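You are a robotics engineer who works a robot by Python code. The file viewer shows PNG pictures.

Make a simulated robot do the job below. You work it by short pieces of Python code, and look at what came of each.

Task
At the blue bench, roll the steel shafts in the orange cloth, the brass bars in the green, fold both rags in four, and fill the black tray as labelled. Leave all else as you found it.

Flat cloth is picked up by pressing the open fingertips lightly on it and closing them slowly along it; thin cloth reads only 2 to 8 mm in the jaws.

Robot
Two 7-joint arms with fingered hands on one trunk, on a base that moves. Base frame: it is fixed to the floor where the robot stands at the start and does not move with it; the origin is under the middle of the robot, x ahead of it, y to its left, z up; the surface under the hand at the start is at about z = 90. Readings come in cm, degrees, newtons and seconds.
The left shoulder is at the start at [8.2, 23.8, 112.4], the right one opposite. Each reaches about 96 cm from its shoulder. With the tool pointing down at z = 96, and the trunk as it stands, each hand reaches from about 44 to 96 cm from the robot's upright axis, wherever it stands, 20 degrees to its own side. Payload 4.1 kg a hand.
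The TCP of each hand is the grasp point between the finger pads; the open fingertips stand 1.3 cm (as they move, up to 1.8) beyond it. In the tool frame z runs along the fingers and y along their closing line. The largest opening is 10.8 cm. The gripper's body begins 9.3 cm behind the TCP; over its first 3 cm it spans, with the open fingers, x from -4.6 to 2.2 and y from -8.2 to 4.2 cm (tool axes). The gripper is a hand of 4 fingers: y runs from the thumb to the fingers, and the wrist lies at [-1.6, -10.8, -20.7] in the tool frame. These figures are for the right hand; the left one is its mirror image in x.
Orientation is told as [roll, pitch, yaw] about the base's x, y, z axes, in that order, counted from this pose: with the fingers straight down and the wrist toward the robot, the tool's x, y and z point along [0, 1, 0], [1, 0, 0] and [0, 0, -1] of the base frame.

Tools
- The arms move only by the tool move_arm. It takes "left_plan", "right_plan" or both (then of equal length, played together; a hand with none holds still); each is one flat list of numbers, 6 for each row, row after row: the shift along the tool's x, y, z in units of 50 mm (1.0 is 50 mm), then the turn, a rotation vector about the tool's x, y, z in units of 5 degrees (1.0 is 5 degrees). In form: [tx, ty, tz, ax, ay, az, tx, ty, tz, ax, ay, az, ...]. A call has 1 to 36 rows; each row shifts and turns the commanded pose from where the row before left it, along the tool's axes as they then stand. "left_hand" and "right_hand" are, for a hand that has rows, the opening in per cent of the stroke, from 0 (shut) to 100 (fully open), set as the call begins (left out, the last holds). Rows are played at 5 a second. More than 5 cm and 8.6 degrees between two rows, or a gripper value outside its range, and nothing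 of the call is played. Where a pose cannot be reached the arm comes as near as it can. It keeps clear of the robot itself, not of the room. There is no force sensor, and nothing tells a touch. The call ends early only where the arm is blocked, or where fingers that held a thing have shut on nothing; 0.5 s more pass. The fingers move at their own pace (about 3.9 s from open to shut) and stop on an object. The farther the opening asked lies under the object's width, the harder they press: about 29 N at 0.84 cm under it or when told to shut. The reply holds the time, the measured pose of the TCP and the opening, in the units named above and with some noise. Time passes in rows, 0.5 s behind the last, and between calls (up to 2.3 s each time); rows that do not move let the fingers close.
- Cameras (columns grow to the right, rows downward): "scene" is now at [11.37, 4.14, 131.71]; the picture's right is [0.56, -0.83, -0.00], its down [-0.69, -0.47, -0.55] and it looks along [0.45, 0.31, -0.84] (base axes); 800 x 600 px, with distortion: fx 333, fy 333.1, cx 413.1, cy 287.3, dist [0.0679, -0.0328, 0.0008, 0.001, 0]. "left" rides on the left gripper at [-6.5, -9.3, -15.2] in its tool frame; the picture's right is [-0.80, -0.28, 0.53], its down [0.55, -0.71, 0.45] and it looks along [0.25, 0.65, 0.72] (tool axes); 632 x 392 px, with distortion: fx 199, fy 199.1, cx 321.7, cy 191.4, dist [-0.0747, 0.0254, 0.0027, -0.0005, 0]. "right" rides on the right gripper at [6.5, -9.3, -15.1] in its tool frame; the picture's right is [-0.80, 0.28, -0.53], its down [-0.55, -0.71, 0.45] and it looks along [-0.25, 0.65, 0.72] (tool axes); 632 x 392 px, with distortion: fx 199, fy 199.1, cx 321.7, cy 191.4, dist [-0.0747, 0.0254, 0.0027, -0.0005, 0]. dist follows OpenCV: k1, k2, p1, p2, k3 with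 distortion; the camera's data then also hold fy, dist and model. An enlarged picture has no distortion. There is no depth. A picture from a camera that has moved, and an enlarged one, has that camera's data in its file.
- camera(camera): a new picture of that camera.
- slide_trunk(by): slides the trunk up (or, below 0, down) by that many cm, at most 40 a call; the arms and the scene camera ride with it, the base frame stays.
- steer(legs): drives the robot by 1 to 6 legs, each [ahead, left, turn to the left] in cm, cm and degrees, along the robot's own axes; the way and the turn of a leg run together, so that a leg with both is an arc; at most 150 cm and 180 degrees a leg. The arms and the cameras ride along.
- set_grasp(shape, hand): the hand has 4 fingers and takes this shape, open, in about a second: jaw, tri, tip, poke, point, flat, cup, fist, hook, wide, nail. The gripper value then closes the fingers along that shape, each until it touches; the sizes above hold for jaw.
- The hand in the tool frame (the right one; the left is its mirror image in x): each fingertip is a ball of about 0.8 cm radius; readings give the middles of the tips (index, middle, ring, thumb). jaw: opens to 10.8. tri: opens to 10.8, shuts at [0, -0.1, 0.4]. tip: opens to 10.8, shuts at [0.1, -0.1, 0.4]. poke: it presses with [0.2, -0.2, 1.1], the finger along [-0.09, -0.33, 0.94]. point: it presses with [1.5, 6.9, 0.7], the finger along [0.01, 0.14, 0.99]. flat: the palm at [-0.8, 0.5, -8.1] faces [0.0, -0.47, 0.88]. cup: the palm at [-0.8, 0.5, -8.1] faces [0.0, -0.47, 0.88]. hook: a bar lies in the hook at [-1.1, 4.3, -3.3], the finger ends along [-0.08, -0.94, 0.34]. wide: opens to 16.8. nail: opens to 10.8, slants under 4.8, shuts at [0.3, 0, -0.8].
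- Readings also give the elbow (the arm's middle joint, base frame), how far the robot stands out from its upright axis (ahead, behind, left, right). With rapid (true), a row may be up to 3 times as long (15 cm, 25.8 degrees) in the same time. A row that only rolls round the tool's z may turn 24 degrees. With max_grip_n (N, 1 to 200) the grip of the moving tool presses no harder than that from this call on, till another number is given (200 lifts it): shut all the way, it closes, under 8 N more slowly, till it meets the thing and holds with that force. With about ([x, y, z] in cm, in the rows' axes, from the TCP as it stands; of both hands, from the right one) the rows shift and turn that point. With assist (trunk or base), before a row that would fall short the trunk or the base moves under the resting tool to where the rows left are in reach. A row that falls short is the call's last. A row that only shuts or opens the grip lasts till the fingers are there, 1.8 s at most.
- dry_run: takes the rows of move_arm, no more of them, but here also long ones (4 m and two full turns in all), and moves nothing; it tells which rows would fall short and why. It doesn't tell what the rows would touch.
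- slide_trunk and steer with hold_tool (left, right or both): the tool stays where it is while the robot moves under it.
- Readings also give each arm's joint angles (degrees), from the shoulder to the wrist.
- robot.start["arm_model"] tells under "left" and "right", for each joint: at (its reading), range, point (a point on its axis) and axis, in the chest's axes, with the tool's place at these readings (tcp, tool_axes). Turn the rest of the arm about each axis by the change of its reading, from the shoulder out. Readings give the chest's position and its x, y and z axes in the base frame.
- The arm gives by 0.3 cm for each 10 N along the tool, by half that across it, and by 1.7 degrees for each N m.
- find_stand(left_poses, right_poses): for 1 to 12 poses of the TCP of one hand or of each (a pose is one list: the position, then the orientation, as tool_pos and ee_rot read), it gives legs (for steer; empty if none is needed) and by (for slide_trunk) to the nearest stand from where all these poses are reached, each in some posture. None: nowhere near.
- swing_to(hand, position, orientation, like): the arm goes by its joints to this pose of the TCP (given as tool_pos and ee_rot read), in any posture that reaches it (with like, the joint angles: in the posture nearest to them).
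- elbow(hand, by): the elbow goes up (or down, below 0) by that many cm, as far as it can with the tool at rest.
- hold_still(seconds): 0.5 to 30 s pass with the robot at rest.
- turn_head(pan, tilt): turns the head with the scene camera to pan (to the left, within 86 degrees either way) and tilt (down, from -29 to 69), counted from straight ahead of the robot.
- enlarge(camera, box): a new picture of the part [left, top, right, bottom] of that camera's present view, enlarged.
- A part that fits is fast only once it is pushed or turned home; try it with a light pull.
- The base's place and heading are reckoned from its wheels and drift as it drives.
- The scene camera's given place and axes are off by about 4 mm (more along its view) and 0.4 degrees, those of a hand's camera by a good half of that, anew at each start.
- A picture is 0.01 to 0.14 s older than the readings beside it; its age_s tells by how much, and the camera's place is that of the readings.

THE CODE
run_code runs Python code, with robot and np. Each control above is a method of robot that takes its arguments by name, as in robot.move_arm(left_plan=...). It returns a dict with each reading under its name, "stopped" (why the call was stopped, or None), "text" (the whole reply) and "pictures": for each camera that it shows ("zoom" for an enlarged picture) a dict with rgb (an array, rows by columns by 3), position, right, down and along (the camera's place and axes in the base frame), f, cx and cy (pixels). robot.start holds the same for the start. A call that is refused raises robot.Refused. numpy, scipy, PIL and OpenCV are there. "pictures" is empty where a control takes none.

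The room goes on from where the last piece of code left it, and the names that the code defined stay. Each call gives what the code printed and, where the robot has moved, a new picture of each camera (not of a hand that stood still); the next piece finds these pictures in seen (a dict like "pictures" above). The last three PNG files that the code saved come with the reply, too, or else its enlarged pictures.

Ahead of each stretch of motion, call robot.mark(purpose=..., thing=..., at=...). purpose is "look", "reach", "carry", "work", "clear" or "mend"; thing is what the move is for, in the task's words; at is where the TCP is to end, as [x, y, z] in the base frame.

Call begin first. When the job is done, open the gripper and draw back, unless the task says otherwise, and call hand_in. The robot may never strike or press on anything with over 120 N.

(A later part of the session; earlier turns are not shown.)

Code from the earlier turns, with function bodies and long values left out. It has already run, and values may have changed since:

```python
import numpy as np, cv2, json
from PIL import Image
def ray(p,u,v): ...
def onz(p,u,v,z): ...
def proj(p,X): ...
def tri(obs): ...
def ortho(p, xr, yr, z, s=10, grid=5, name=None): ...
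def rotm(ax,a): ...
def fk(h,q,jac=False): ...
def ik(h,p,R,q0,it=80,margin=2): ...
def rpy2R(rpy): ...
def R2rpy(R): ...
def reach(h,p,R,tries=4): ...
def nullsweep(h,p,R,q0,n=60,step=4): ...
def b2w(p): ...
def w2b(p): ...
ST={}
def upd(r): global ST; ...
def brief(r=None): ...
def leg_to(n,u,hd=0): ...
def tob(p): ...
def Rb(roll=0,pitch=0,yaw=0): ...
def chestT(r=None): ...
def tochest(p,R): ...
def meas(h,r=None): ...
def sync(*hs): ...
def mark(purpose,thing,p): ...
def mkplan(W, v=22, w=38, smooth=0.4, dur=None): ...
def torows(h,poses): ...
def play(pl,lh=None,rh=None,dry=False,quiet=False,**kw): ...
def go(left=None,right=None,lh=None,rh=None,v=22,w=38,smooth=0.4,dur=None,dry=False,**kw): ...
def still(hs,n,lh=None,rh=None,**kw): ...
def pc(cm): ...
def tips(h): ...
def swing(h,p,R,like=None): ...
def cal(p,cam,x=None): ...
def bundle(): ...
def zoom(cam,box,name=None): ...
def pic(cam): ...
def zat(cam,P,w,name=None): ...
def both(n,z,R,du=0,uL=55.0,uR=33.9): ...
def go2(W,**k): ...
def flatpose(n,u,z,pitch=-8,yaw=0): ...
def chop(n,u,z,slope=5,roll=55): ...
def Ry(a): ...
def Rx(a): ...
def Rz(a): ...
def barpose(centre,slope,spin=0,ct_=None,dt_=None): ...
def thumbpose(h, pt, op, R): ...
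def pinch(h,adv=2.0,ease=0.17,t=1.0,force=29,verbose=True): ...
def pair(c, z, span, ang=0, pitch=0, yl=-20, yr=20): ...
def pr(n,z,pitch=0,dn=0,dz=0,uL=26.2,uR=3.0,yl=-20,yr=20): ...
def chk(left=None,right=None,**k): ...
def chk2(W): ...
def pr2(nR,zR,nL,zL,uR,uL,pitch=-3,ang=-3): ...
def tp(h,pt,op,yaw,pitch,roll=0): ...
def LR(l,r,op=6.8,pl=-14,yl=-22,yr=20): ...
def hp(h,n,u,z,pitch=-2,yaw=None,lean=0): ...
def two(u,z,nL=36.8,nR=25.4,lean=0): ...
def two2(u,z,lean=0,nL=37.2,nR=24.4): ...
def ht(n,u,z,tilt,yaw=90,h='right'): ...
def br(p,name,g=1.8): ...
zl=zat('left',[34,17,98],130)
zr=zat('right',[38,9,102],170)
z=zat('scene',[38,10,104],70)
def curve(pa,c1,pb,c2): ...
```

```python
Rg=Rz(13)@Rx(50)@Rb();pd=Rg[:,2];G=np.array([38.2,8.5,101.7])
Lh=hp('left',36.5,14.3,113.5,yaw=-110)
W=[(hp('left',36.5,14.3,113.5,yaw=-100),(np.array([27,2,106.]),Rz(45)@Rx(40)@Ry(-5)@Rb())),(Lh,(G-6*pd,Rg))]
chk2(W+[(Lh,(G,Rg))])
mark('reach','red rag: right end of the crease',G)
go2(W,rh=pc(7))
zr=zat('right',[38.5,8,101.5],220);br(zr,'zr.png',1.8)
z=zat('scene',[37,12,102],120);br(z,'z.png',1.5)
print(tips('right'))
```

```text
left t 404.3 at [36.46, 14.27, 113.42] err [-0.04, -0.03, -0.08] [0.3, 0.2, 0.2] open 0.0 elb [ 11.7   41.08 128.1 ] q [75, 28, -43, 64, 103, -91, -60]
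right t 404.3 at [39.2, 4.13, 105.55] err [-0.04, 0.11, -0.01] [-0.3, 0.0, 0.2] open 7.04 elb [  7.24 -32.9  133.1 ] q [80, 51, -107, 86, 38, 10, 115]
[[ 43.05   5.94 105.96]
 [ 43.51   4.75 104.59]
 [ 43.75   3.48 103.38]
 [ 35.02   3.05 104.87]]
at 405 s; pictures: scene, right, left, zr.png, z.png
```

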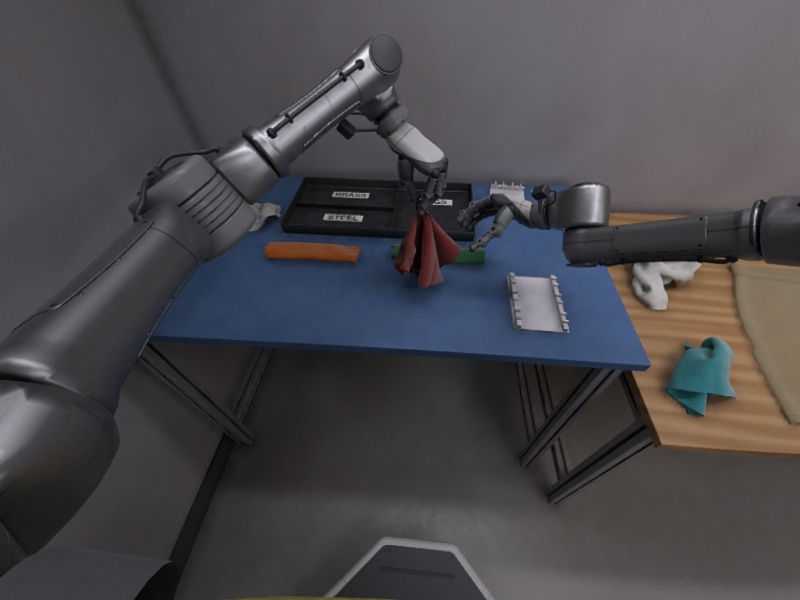

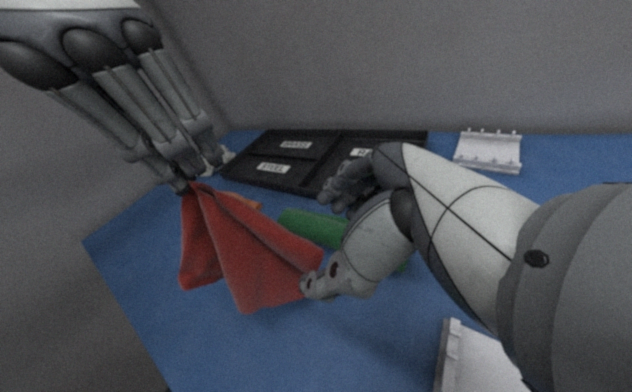

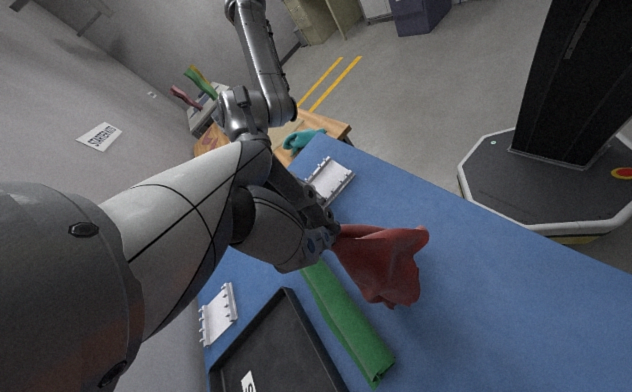

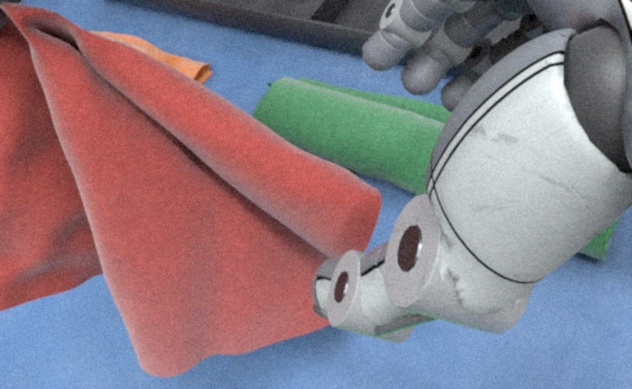

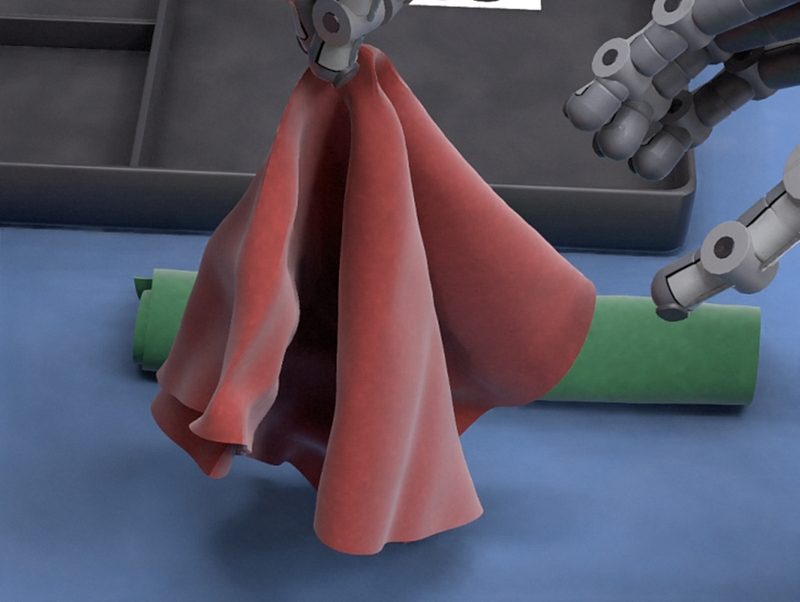

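```python
Cp=np.array([36.7,14.2,112.8])
def onsph(p,u,v,C,r):
    o,d=ray(p,u,v);d=d/np.linalg.norm(d);b=(o-C)@d;c=(o-C)@(o-C)-r*r;D=b*b-c
    return [np.round(o+d*(-b+s*np.sqrt(max(D,0))),1) for s in(-1,1)]
print(onsph(z,482,510,Cp,21),onsph(z,482,510,Cp,22))
curve(z,[(320,540),(345,553),(380,550),(420,540),(455,528),(482,510)],zr,[(125,320),(140,368),(165,377),(210,357),(250,350),(290,338),(325,325),(350,315),(380,305)])
curve(z,[(595,290),(590,330),(560,385),(525,404),(495,407),(460,433)],zr,[(375,188),(381,200),(375,230),(362,255),(350,280),(340,300)])
```

```text
[array([ 16.3,   9.5, 113.7]), array([36.1,  8.6, 92.6])] [array([ 15.3,   9.5, 114.8]), array([37.1,  8.5, 91.5])]
(320, 540) [136. 355.] [29.9 14.2 97.2] [0.02, 0.02]
(345, 553) [150. 372.] [29.7 13.3 96.8] [0.01, 0.01]
(380, 550) [211. 357.] [31.5 12.2 95.2] [0.01, 0.01]
(420, 540) [257. 348.] [32.8 10.8 94.3] [0.01, 0.01]
(455, 528) [308. 331.] [34.7  9.6 93.1] [0.0, 0.0]
(482, 510) [331. 322.] [35.5  8.6 93.2] [0.0, 0.0]
(595, 290) [380. 205.] [ 39.    5.3 101.1] [0.01, 0.01]
(590, 330) [370. 240.] [ 37.9   5.4 100.2] [0.0, 0.0]
(560, 385) [354. 271.] [36.9  6.2 98.4] [0.0, 0.0]
(525, 404) [360. 260.] [38.   7.3 96.3] [0.0, 0.0]
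(495, 407) [371. 238.] [39.7  8.3 94.4] [0.01, 0.01]
(460, 433) [372. 236.] [40.6  9.5 92.1] [0.0, 0.0]
at 405 s; pictures: none, as the robot has not moved
```

```python
def rotabout(p,c,a): return Rz(a)@(np.array(p,float)-c)+c
Lh=hp('left',35.5,14.3,121.5,yaw=-127)
TR=rotabout([36.0,8.6,92.7],np.array([36.5,14.3,0]),-17)+[-1,0,8];print(TR)
Rg=Rz(24)@Rx(85)@Rb();pd=Rg[:,2];G=TR+[0,0,1.8]+1.2*pd
W=[(Lh,(G-6*pd,Rg))]
chk2(W+[(Lh,(G,Rg))])
mark('reach','red rag: corner',G)
go2(W,rh=pc(3.2),v=10,w=30)
zr=zat('right',TR+[0,0,2],220);br(zr,'zr.png',1.8)
z=zat('scene',TR+[0,0,4],120);br(z,'z.png',1.5)
print(tips('right'),proj(z,TR),proj(zr,TR))
```

```text
[ 33.36   9.   100.7 ]
left t 407.7 at [35.51, 14.24, 121.49] err [0.01, -0.06, -0.01] [0.1, -0.1, -0.2] open 0.0 elb [ 12.75  36.77 134.1 ] q [85, 24, -40, 52, 108, -107, -74]
right t 407.7 at [35.26, 4.68, 102.83] err [-0.04, 0.06, -0.09] [0.0, -0.1, -0.1] open 3.2 elb [  7.19 -29.74 122.6 ] q [66, 41, -107, 65, 44, 53, 121]
[[ 37.17   6.07 103.73]
 [ 37.19   5.91 101.8 ]
 [ 37.49   5.49 100.2 ]
 [ 32.99   3.95 102.7 ]] [[390.19 390.31]] [[358.73 214.27]]
at 408 s; pictures: scene, right, left, zr.png, z.png
```

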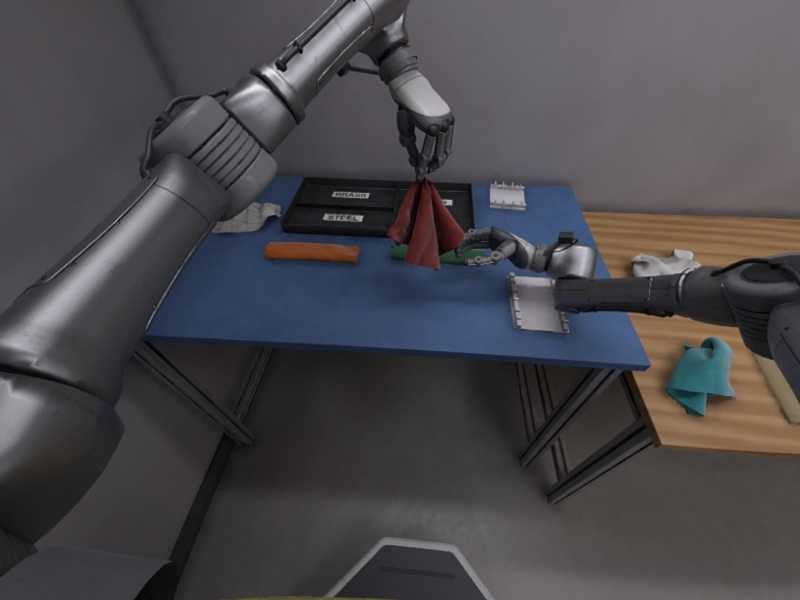

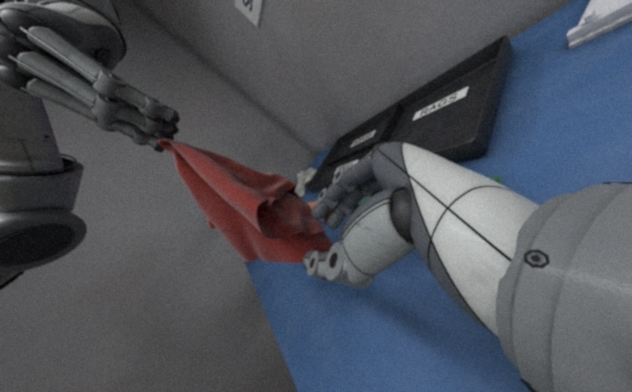

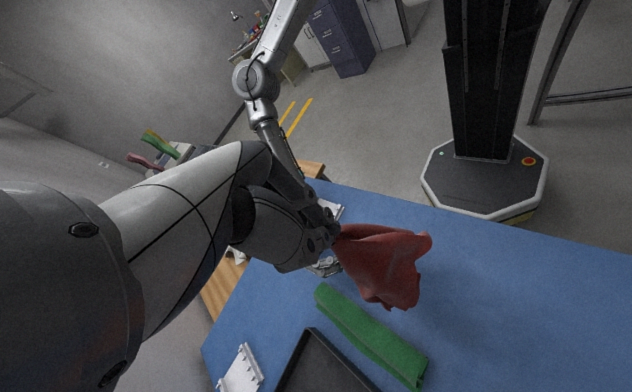

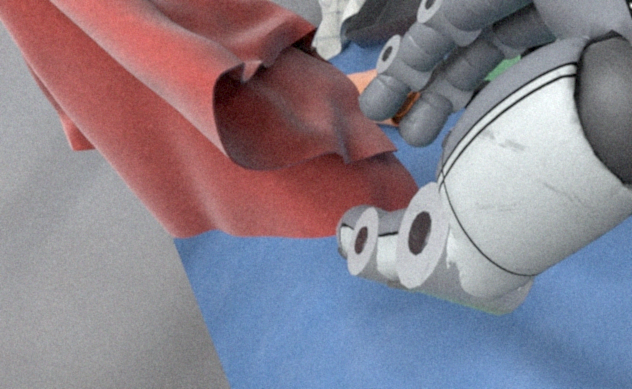

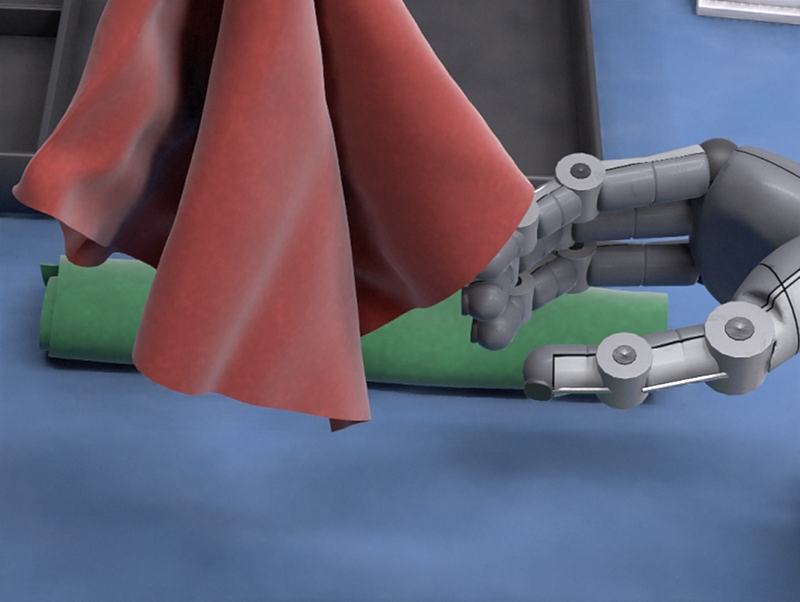

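```python
go(right=[(np.array([34.7,6.3,100.4]),Rg)],rh=pc(4.4),dur=[0.6])
zr=zat('right',[33.5,11,101],160);br(zr,'zr.png',1.8)
z=zat('scene',[33.5,10,102],70);br(z,'z.png',1.5)
```

```text
right t 409.9 at [34.66, 6.44, 100.28] err [-0.04, 0.14, -0.12] [0.0, -0.1, -0.1] open 4.22 elb [  7.1  -28.35 120.6 ] q [64, 38, -106, 63, 44, 52, 119]
at 410 s; pictures: scene, right, zr.png, z.png
```

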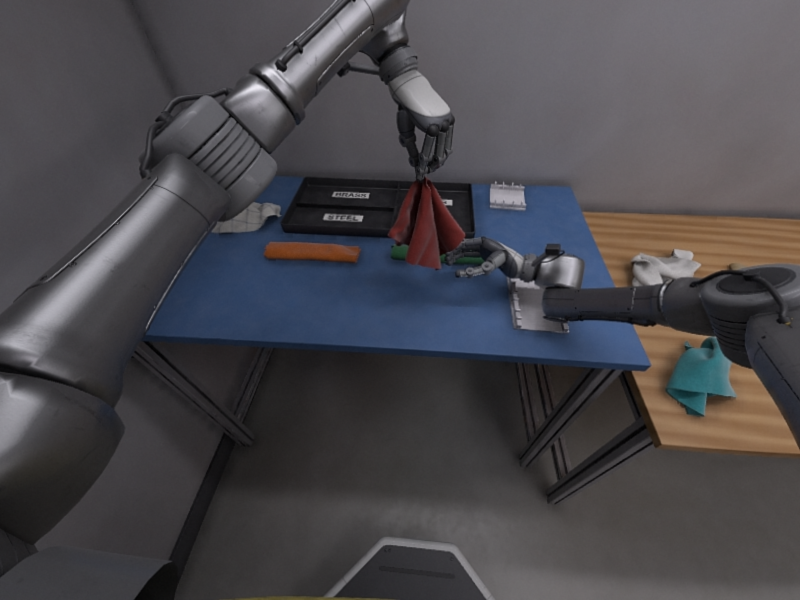

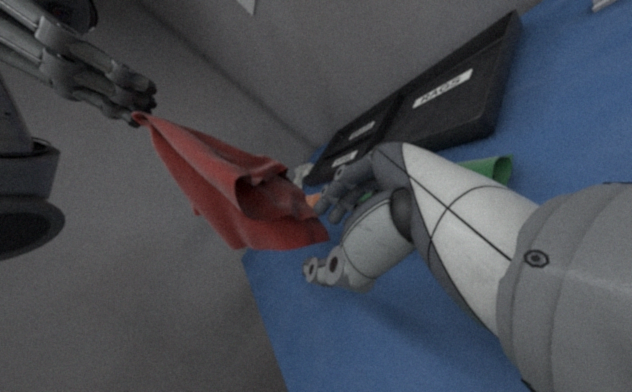

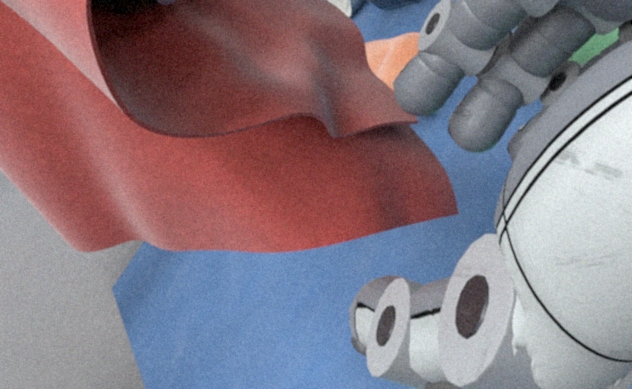

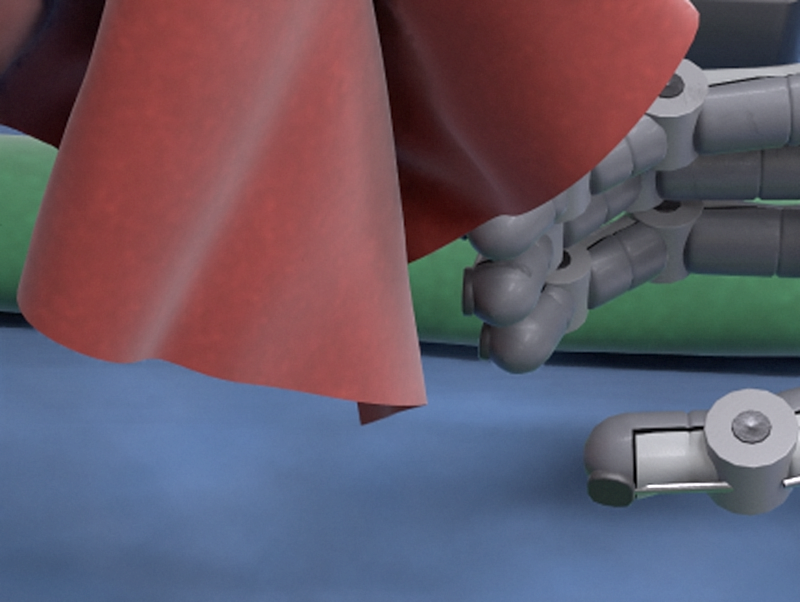

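```python
for qa in [(427,405),(361,425)]:
    for qb in [(457,213),(417,121),(335,135)]:
        print(qa,qb,tri([(z,*qa),(zr,*qb)]))
curve(z,[(380,406),(330,398),(260,385),(160,360),(120,362)],zr,[(457,213),(400,222),(340,240),(280,252),(200,250),(150,245),(90,251)])
curve(z,[(415,330),(405,240),(392,120)],zr,[(457,213),(448,180),(432,150),(412,125)])
```

```text
(427, 405) (457, 213) (array([34.97,  9.31, 97.71]), [0.03, 0.03])
(427, 405) (417, 121) (array([35.56,  9.51, 99.11]), [1.39, 1.39])
(427, 405) (335, 135) (array([ 33.83,   9.57, 100.92]), [1.46, 1.46])
(361, 425) (457, 213) (array([35.13, 10.65, 96.94]), [0.04, 0.04])
(361, 425) (417, 121) (array([35.74, 10.84, 98.45]), [1.55, 1.55])
(361, 425) (335, 135) (array([ 33.9 ,  10.86, 100.41]), [1.62, 1.62])
(380, 406) [399. 222.] [33.9 10.3 98.7] [0.0, 0.0]
(330, 398) [258. 251.] [ 31.2  11.3 101.5] [0.01, 0.01]
(260, 385) [201. 250.] [ 30.4  12.6 102.6] [0.0, 0.0]
(160, 360) [114. 249.] [ 29.   14.4 104.4] [0.0, 0.0]
(120, 362) [105. 249.] [ 28.8  15.2 104.5] [0.0, 0.0]
(415, 330) [437. 160.] [35.9  9.7 98.9] [0.0, 0.0]
(405, 240) [412. 125.] [ 36.6   9.9 100.3] [0.34, 0.34]
(392, 120) [412. 125.] [ 37.4  10.2 101.2] [1.56, 1.56]
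at 410 s; pictures: none, as the robot has not moved
```

```python
Cp=np.array([35.6,14.2,120.8])
for r_0 in (21,22,23,24): print(r_0,onsph(zr,417,121,Cp,r_0))
curve(z,[(640,115),(590,178),(540,208),(500,215),(460,236),(410,262)],zr,[(90,20),(100,70),(130,118),(180,137),(240,130),(290,115),(320,120),(335,135),(380,125),(417,121)])
print(tips('right'))
```

```text
21 [array([ 35.3,   4.2, 102.3]), array([ 36.2,   8.3, 100.7])]
22 [array([ 34.3,  -0. , 104. ]), array([37.2, 12.6, 98.9])]
23 [array([ 33.8,  -2.5, 105.1]), array([37.7, 15. , 97.9])]
24 [array([ 33.3,  -4.4, 105.9]), array([38.2, 17. , 97.1])]
(640, 115) [106.  80.] [ 32.6   6.  107.8] [0.0, 0.0]
(590, 178) [151. 126.] [ 32.4   6.8 106.5] [0.01, 0.01]
(540, 208) [227. 132.] [ 33.2   7.6 104.9] [0.0, 0.0]
(500, 215) [299. 116.] [ 34.5   8.3 103.5] [0.0, 0.0]
(460, 236) [324. 124.] [ 34.8   9.  102.6] [0.0, 0.0]
(410, 262) [386. 124.] [ 36.    9.9 100.8] [0.0, 0.0]
[[ 37.12   8.08 101.15]
 [ 37.23   7.93  99.15]
 [ 37.44   7.4   97.59]
 [ 31.72   5.49 100.  ]]
at 410 s; pictures: none, as the robot has not moved
```

```python
Lh=hp('left',34.5,15.3,121.5,yaw=-62)
TR=rotabout([35.1,10.65,96.95],np.array([35.5,14.3,0]),65)+[-1,1,0];print(TR)
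Rg=Rz(3)@Rx(85)@Rb();pd=Rg[:,2];G=TR+[0,0,2.2]
W=[(Lh,(G-6.5*pd+[0,0,-0.8],Rg))]
chk2(W+[(Lh,(G,Rg))])
mark('reach','red rag: corner',G)
go2(W,rh=pc(3.6),v=10,w=35)
zr=zat('right',TR+[0,0,2],160);br(zr,'zr.png',1.8)
z=zat('scene',TR+[0,0,3],80);br(z,'z.png',1.5)
print(tips('right'),proj(z,TR),proj(zr,TR))
```

```text
[37.64 13.39 96.95]
left t 413.8 at [34.42, 15.28, 121.4] err [-0.08, -0.02, -0.1] [0.0, 0.1, -0.2] open 0.0 elb [  8.76  50.71 130.  ] q [73, 43, -46, 99, 83, -72, 4]
right t 413.8 at [37.94, 7.08, 98.81] err [-0.03, 0.15, -0.11] [0.0, -0.0, -0.1] open 3.57 elb [  2.85 -31.52 115.5 ] q [52, 41, -82, 79, 61, 25, 93]
[[40.4   7.64 99.69]
 [40.44  7.47 97.77]
 [40.63  7.   96.15]
 [35.37  7.26 98.64]] [[397.45 392.79]] [[370.55 221.33]]
at 414 s; pictures: scene, right, left, zr.png, z.png
```

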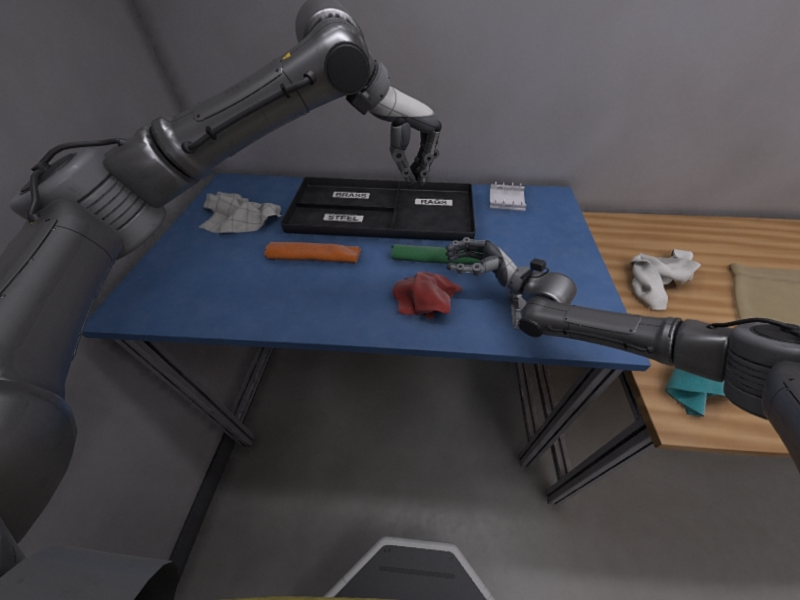

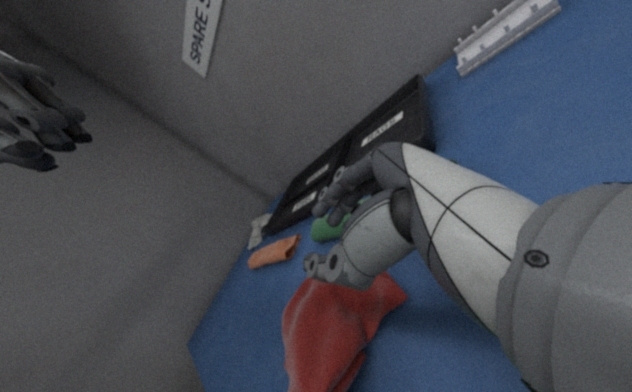

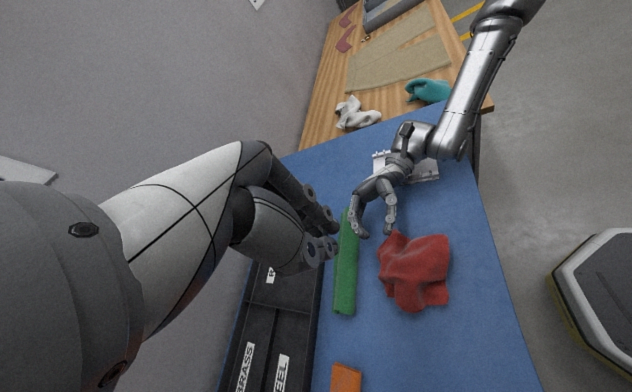

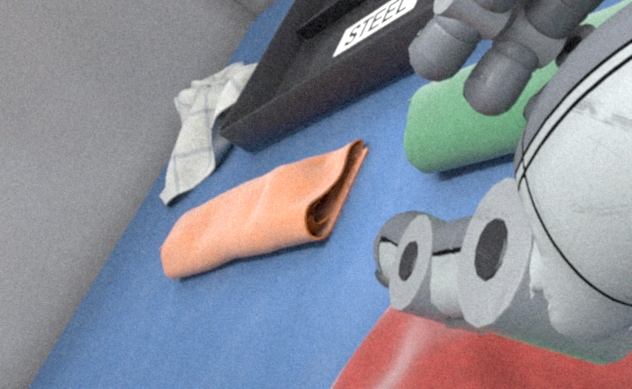

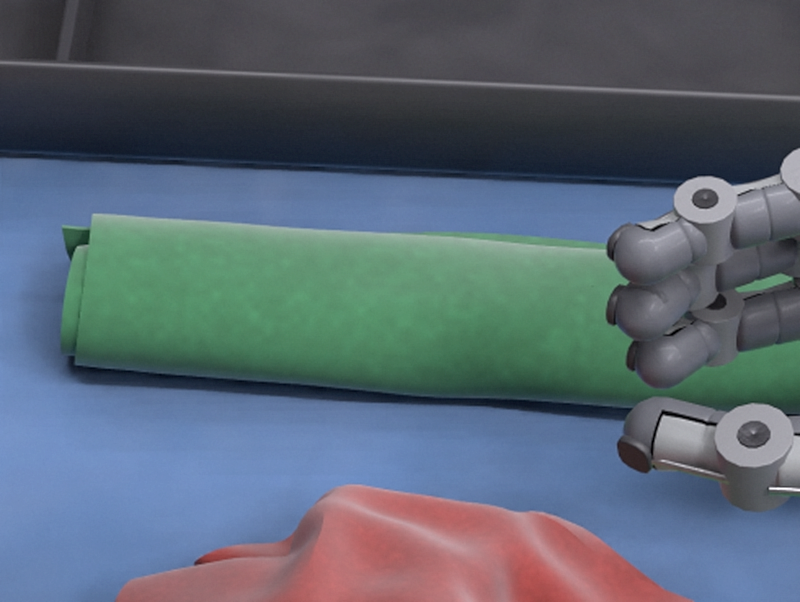

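```python
brief();print(ST['left_fingertips'])
z=zat('scene',[30,13,92],100);br(z,'z.png',1.5)
zl=zat('left',[30,13,92],130);br(zl,'zl.png',1.7)
zr=zat('right',[30,10,92],240);br(zr,'zr.png',1.7)
```

```text
t 413.8 stopped None | robot n,u,hd [-34.32  10.17] 0.2 out [79.0, 29.0, 48.0, 50.0] chest z 132.15
  left nuz [34.42, 15.28, 121.4] rpy [ -0.1  -1.9 -62.2] open 0.0 jaw q [72.9, 43.2, -46.5, 99.0, 82.7, -72.2, 4.4] elb [  8.76  50.71 130.  ]
  right nuz [37.94, 7.08, 98.81] rpy [85.   0.   2.9] open 3.57 jaw q [51.8, 40.8, -82.3, 78.6, 60.8, 24.8, 92.7] elb [  2.85 -31.52 115.5 ]
[[-0.89, 0.48, 0.47], [1.1, 0.47, 0.36], [2.73, 0.4, -0.04], [-0.16, -1.2, 0.24]]
at 414 s; pictures: z.png, zl.png, zr.png
```

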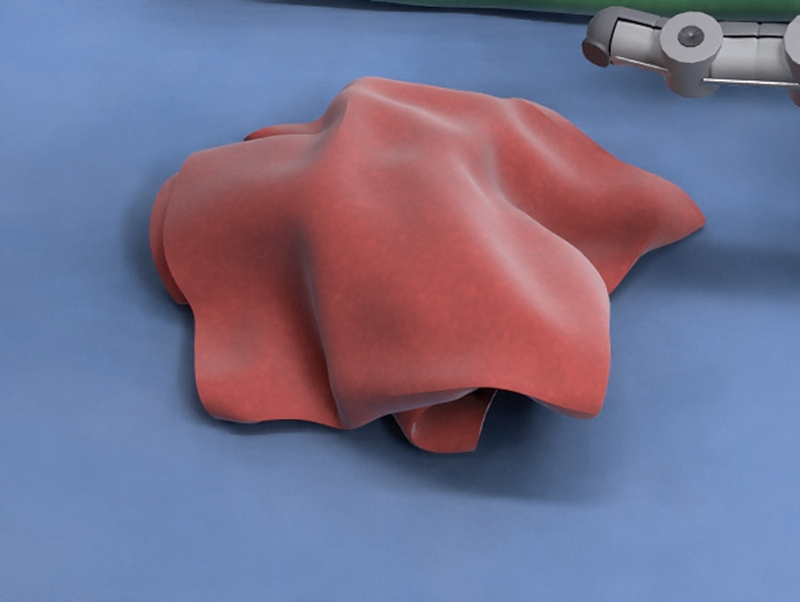

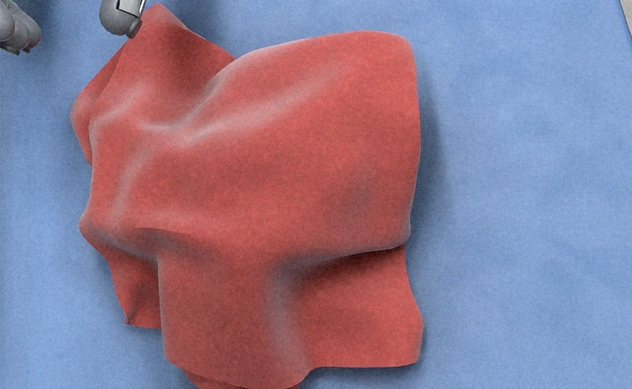

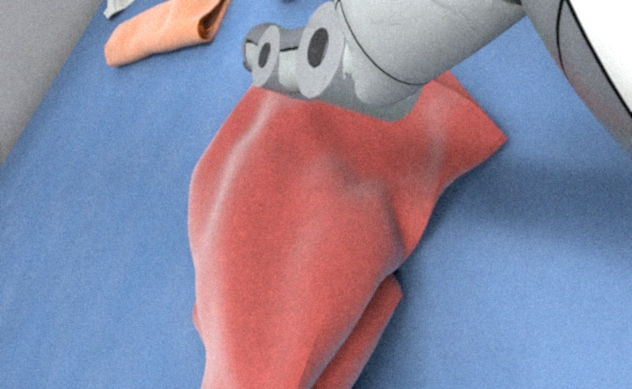

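```python
print(onz(z,475,450,90.2),onz(z,430,452,90.2),onz(z,490,388,93),onz(z,598,417,91))
Rl=Rz(-25)@Rx(-25)@Rb()
W=[((np.array([33,24,116.]),Rz(-45)@Rx(-10)@Rb()),(np.array([30,3,103.]),Rz(12)@Rx(45)@Ry(-8)@Rb())),((np.array([31,32,106.]),Rl),(np.array([20.5,9,100.5]),Rz(20)@Ry(-20)@Rb()))]
chk2(W)
mark('mend','red rag: corner',W[-1][1][0])
go2(W,lh=pc(4),w=45)
z=zat('scene',[25,12,91],60);br(z,'z.png',1.7)
zl=zat('left',[29,14,92],170);br(zl,'zl.png',1.7)
zr=zat('right',[25,12,91],130);br(zr,'zr.png',2.0)
```

```text
[26.09 10.49 90.2 ] [25.91 11.79 90.2 ] [26.23 10.19 93.  ] [26.99  6.98 91.  ]
Traceback (most recent call last):
  File "code149", line 6, in <module>
    go2(W,lh=pc(4),w=45)
    ~~~^^^^^^^^^^^^^^^^^
  File "code30", line 3, in go2
    def go2(W,**k): return go(left=[w[0] for w in W],right=[w[1] for w in W],**k)
                           ~~^^^^^^^^^^^^^^^^^^^^^^^^^^^^^^^^^^^^^^^^^^^^^^^^^^^^
  File "code14", line 57, in go
    return play(mkplan(W,v,w,smooth,dur),lh,rh,dry,**kw)
  File "code14", line 45, in play
    r=upd(robot.move_arm(**args,**kw))
          ~~~~~~~~~~~~~~^^^^^^^^^^^^^
Refused: row 3 steps farther than a row can; nothing moved
at 414 s; pictures: scene
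```

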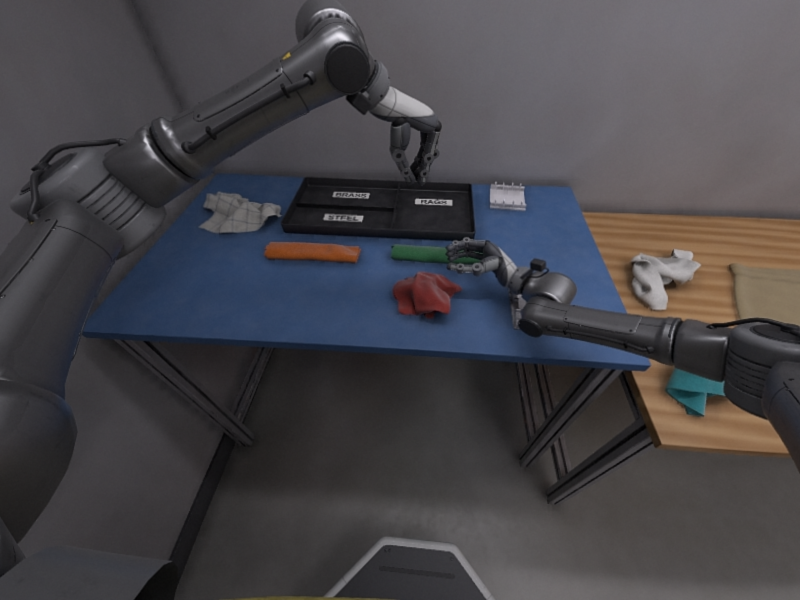

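```python
go2(W,lh=pc(4),w=39)
z=zat('scene',[27,12,91],60);br(z,'z.png',1.7)
zl=zat('left',[29,14,92],170);br(zl,'zl.png',1.7)
zr=zat('right',[27,11,91],130);br(zr,'zr.png',2.0)
```

```text
left t 417.8 at [31.0, 31.98, 105.96] err [0.0, -0.02, -0.04] [-0.1, 0.3, -0.3] open 4.01 elb [ -4.1   63.47 120.8 ] q [43, 60, -40, 107, 80, -56, 29]
right t 417.8 at [20.45, 9.06, 100.41] err [-0.05, 0.06, -0.09] [-0.2, 0.2, -0.0] open 3.57 elb [ -1.14 -30.89 109.5 ] q [41, 37, -72, 127, -4, -78, 74]
at 418 s; pictures: scene, right, left, z.png, zl.png, zr.png
```

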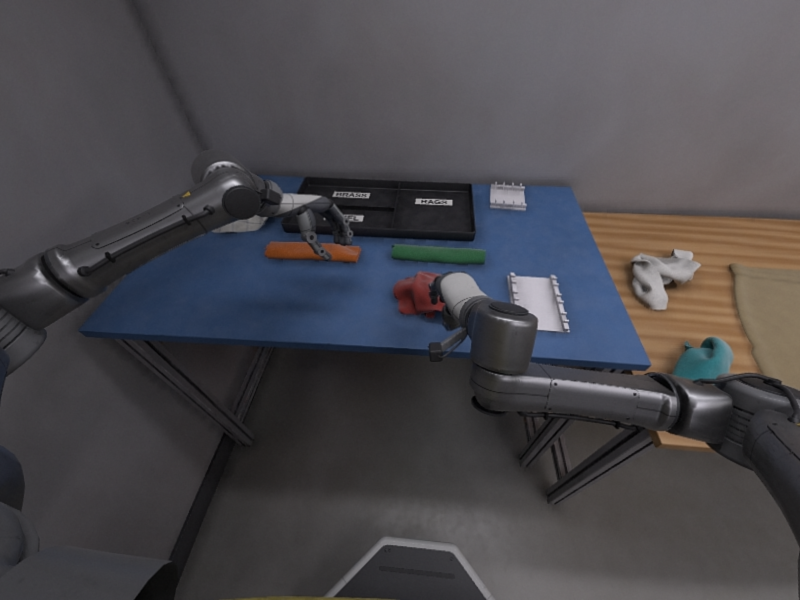

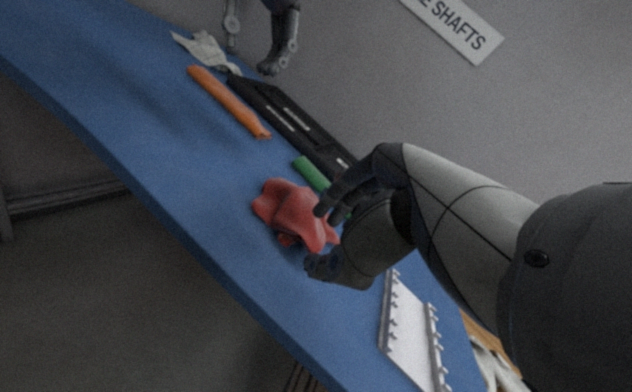

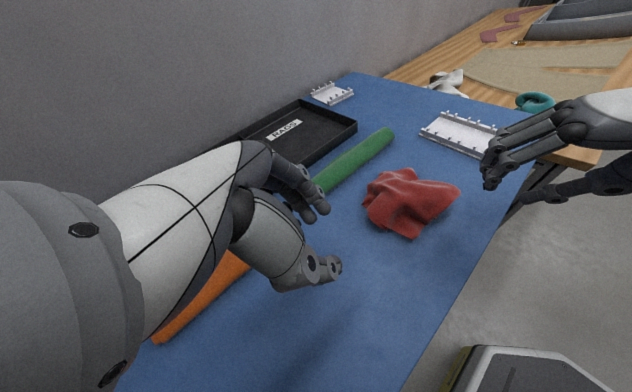

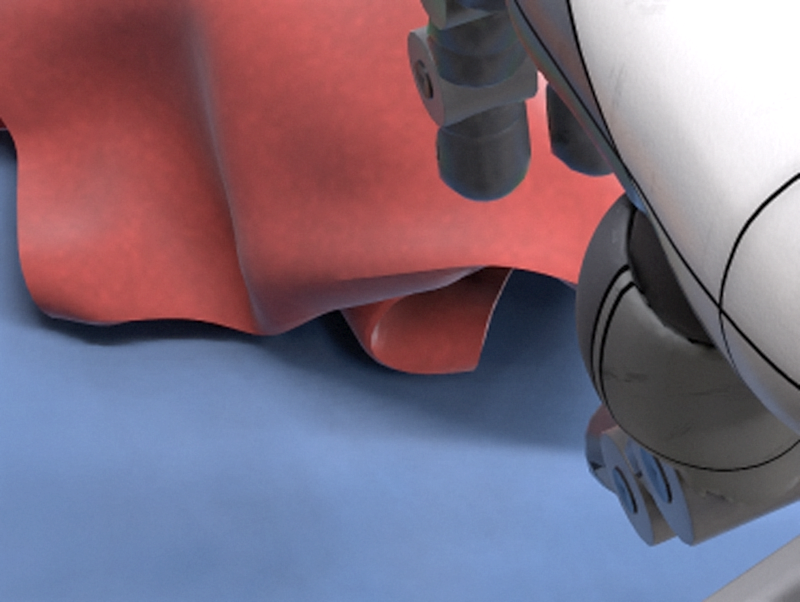

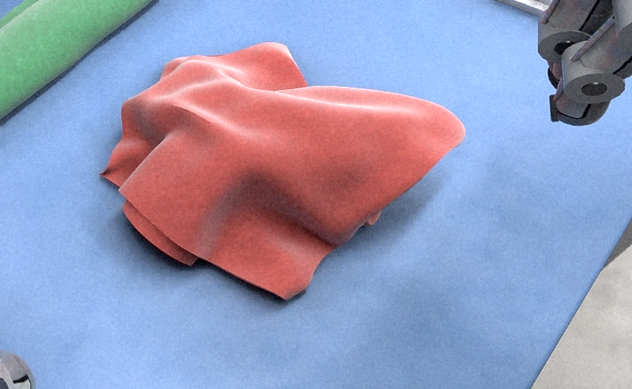

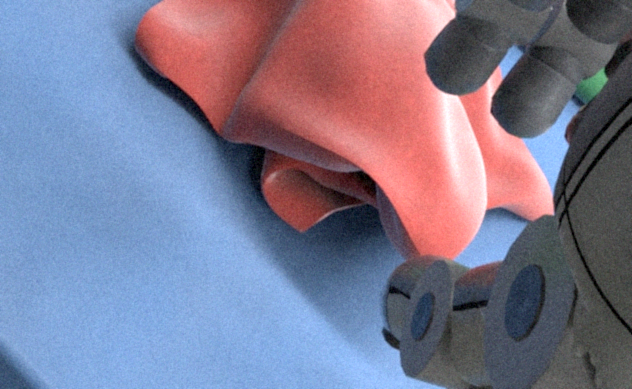

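```python
print('corner',tri([(z,477,369),(zr,305,233)]))
curve(z,[(440,373),(400,371),(375,355),(375,330),(400,300),(440,288)],zr,[(305,233),(285,220),(265,195),(268,178),(285,168),(305,172),(325,186),(350,192)])
print('side')
curve(z,[(483,345),(492,310),(503,285),(512,269)],zr,[(305,233),(322,220),(340,208),(365,202)])
print('arch')
curve(z,[(270,333),(320,290),(400,277),(480,266),(530,272),(570,284)],zr,[(225,138),(260,135),(300,143),(340,158),(375,180),(395,215),(415,250)])
```

```text
corner (array([26.17, 10.43, 90.11]), [0.02, 0.02])
(440, 373) [286. 221.] [26.2 11.1 89.9] [0.01, 0.01]
(400, 371) [291. 169.] [22.1 11.8 95.4] [0.0, 0.0]
(375, 355) [267. 181.] [25.6 12.3 91.1] [0.0, 0.0]
(375, 330) [266. 189.] [28.7 12.4 87.7] [0.0, 0.0]
(400, 300) [273. 205.] [33.1 12.  83. ] [0.01, 0.01]
(440, 288) [286. 221.] [35.2 11.2 80.7] [0.01, 0.01]
side
(483, 345) [309. 230.] [27.7 10.4 88.8] [0.0, 0.0]
(492, 310) [327. 217.] [28.1 10.2 89.4] [0.0, 0.0]
(503, 285) [344. 207.] [28.  10.1 90.2] [0.0, 0.0]
(512, 269) [351. 205.] [28.6  9.9 90. ] [0.0, 0.0]
arch
(270, 333) [227. 138.] [26.6 14.2 90.1] [0.01, 0.01]
(320, 290) [266. 136.] [27.1 13.3 90.9] [0.0, 0.0]
(400, 277) [315. 149.] [25.9 11.9 93. ] [0.0, 0.0]
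(480, 266) [360. 171.] [25.6 10.5 93.9] [0.01, 0.01]
(530, 272) [382. 192.] [25.4  9.7 94. ] [0.0, 0.0]
(570, 284) [395. 215.] [25.4  9.  93.8] [0.0, 0.0]
at 418 s; pictures: none, as the robot has not moved
```

```python
Wr=[tp('right',q,8,15,-42) for q in ([23.5,10.8,93.0],[26.6,11.0,91.9],[26.85,11.05,90.8])]
W2=[tp('right',[19.6,10.3,90.8],8,15,-38)]
chk(right=Wr+W2)
mark('mend','red rag: draw the corner out',Wr[-1][0])
go(right=Wr,rh=pc(8),dur=[1.3,0.5,0.4],smooth=0.3)
print(tips('right'))
zr=zat('right',[27,11,91],130);br(zr,'zr.png',2.0)
zl=zat('left',[27,12,92],130);br(zl,'zl.png',1.7)
```

```text
right t 420.9 at [29.79, 12.42, 94.39] err [-0.16, 0.03, 0.22] [-0.1, 0.5, 0.1] open 7.89 elb [ -3.44 -25.86 104.5 ] q [35, 27, -73, 96, -41, -57, 95]
[[33.22 14.24 97.18]
 [33.74 12.48 97.18]
 [33.99 10.68 97.62]
 [26.8  11.14 91.11]]
at 421 s; pictures: scene, right, zr.png, zl.png
```

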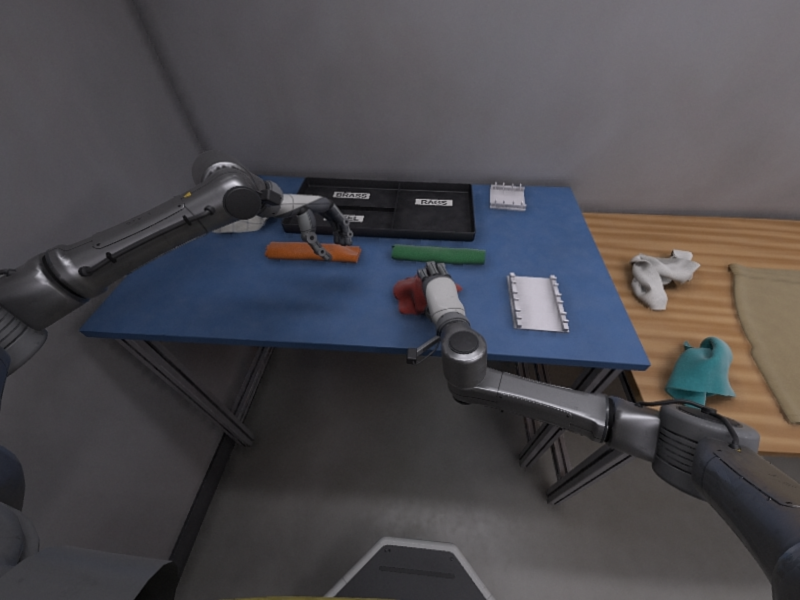

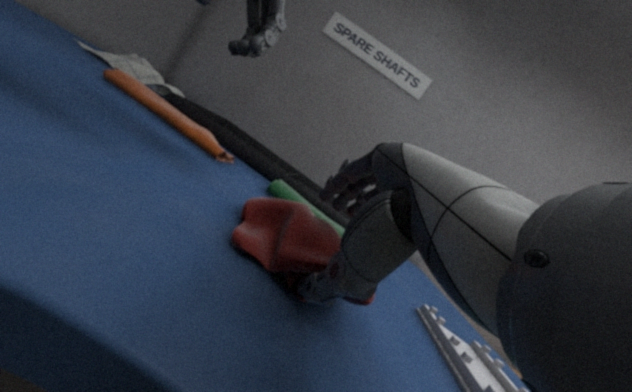

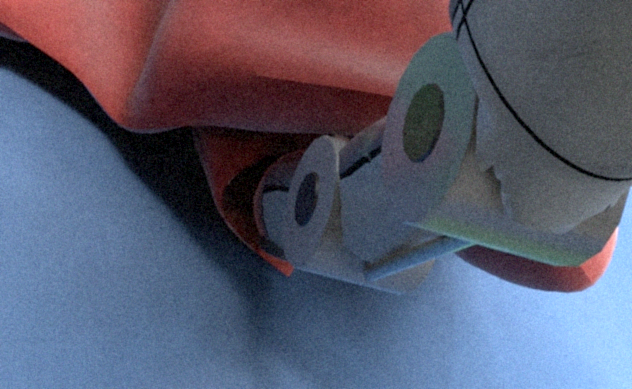

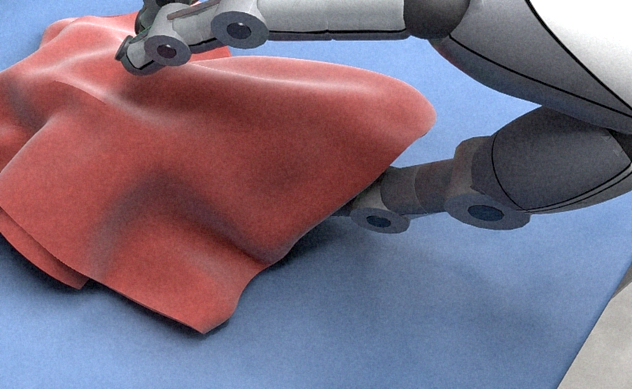

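```python
mark('mend','red rag: draw the corner out',W2[-1][0])
go(right=[tp('right',[19.8,10.3,90.82],8,15,-38)],dur=[1.3],smooth=0.3)
print(tips('right'))
zr=zat('right',[23,11,91],200);br(zr,'zr.png',2.0)
zl=zat('left',[25,12,92],170);br(zl,'zl.png',1.7)
```

```text
right t 423.0 at [23.19, 11.81, 94.23] err [0.06, 0.12, 0.28] [-0.1, -0.2, 0.2] open 8.19 elb [ -6.38 -27.56 103.  ] q [31, 29, -75, 107, -40, -65, 88]
[[26.76 13.69 96.79]
 [27.28 11.94 96.8 ]
 [27.55 10.15 97.26]
 [19.9  10.38 91.11]]
at 423 s; pictures: scene, right, zr.png, zl.png
```

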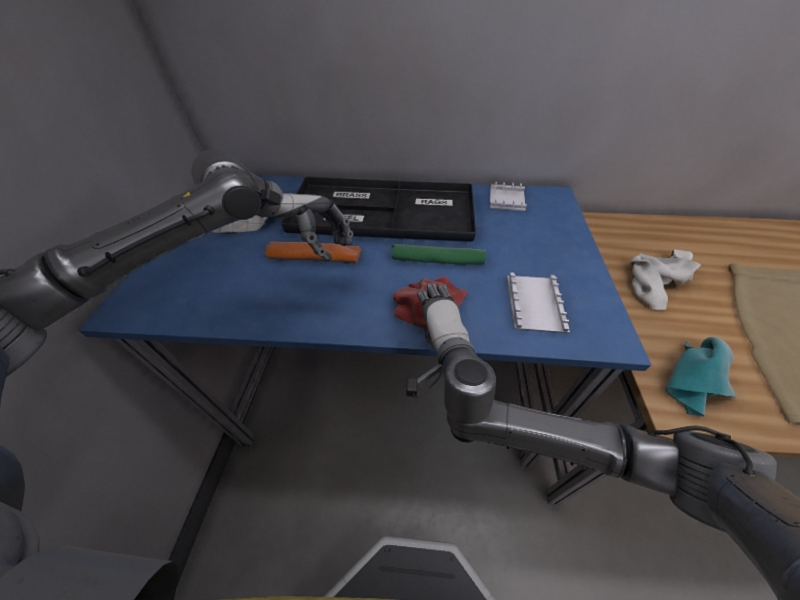

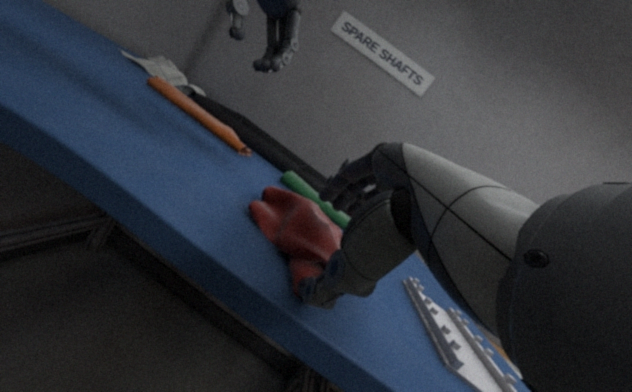

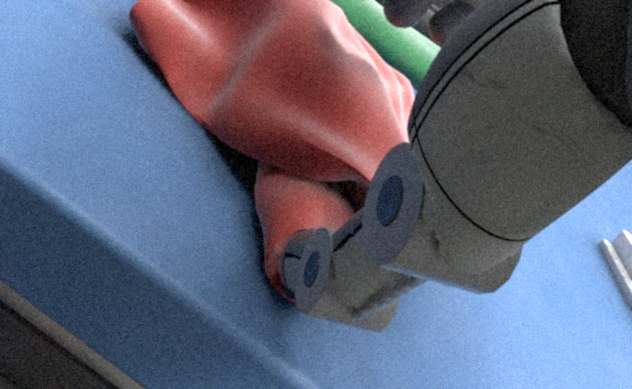

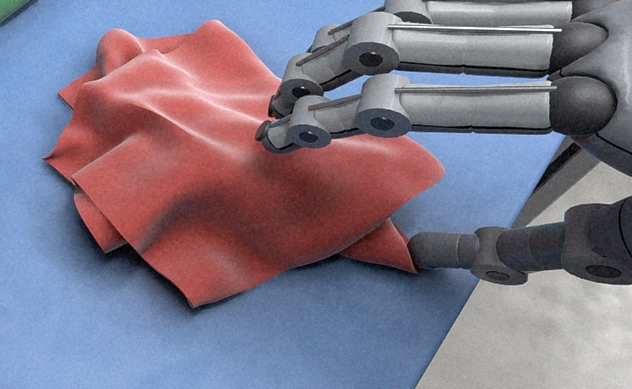

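```python
print('lip');curve(zl,[(440,178),(415,195),(385,220),(345,252),(310,263),(280,272)],zr,[(180,100),(205,128),(235,148),(260,162),(290,172),(320,178),(355,182),(372,195),(400,215)])
print('tongue left');curve(zl,[(345,257),(370,262),(400,268),(418,273)],zr,[(258,168),(256,200),(262,235),(266,270),(280,293),(298,305)])
zl2=zat('left',[22,11,91],60);br(zl2,'zl.png',1.9)
zr2=zat('right',[22,11,91],80);br(zr2,'zr.png',2.4)
```

```text
lip
(440, 178) [400. 215.] [21.3  8.8 93. ] [0.34, 0.34]
(415, 195) [383. 203.] [21.6  9.5 92.6] [0.0, 0.0]
(385, 220) [329. 179.] [21.9 11.1 92. ] [0.01, 0.01]
(345, 252) [261. 162.] [22.4 12.9 90.9] [0.0, 0.0]
(310, 263) [227. 143.] [23.2 14.1 90.3] [0.01, 0.01]
(280, 272) [204. 126.] [23.9 15.  89.8] [0.01, 0.01]
tongue left
(345, 257) [256. 192.] [22.3 12.5 90. ] [0.04, 0.04]
(370, 262) [258. 168.] [21.4 12.9 91.2] [0.0, 0.0]
(400, 268) [266. 266.] [20.3 11.2 89.7] [0.0, 0.0]
(418, 273) [268. 273.] [19.7 11.2 90. ] [0.0, 0.0]
at 423 s; pictures: zl.png, zr.png
```

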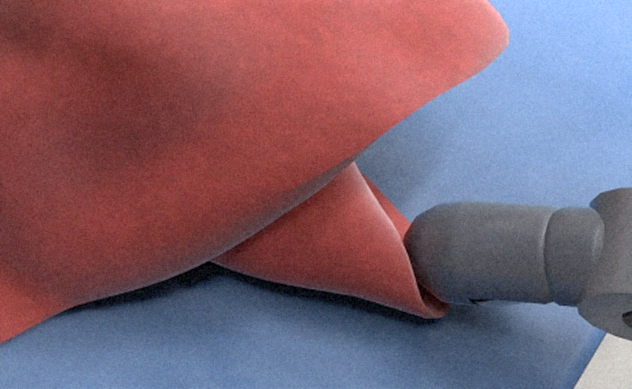

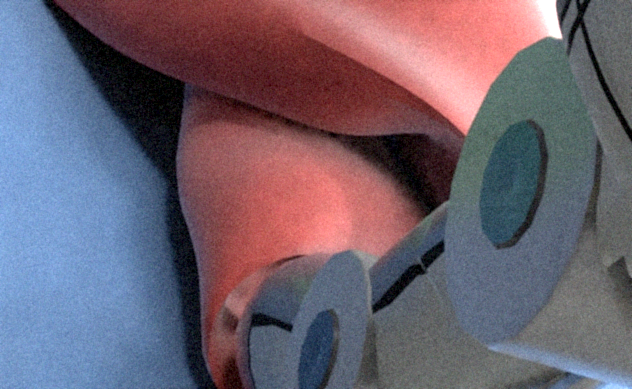

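```python
P=onz(zl,200,268,90.5);print(P,onz(zl,195,305,90.1),onz(zl,130,245,90.8))
Wl=[tp('left',q,4,-60,-28) for q in ([P[0],P[1]+2.5,96],[P[0],P[1],92.5],[P[0],P[1],90.82])]
Wl2=[tp('left',[P[0]+7.5,P[1]+5,90.82],4,-60,-28)]
chk(left=Wl+Wl2)
print(Wl[-1][0],Wl2[0][0])
```

```text
[26.54 17.76 90.5 ] [25.75 19.31 90.1 ] [29.47 19.1  90.8 ]
[27.53 15.68 92.34] [35.03 20.68 92.34]
at 423 s; pictures: scene
```

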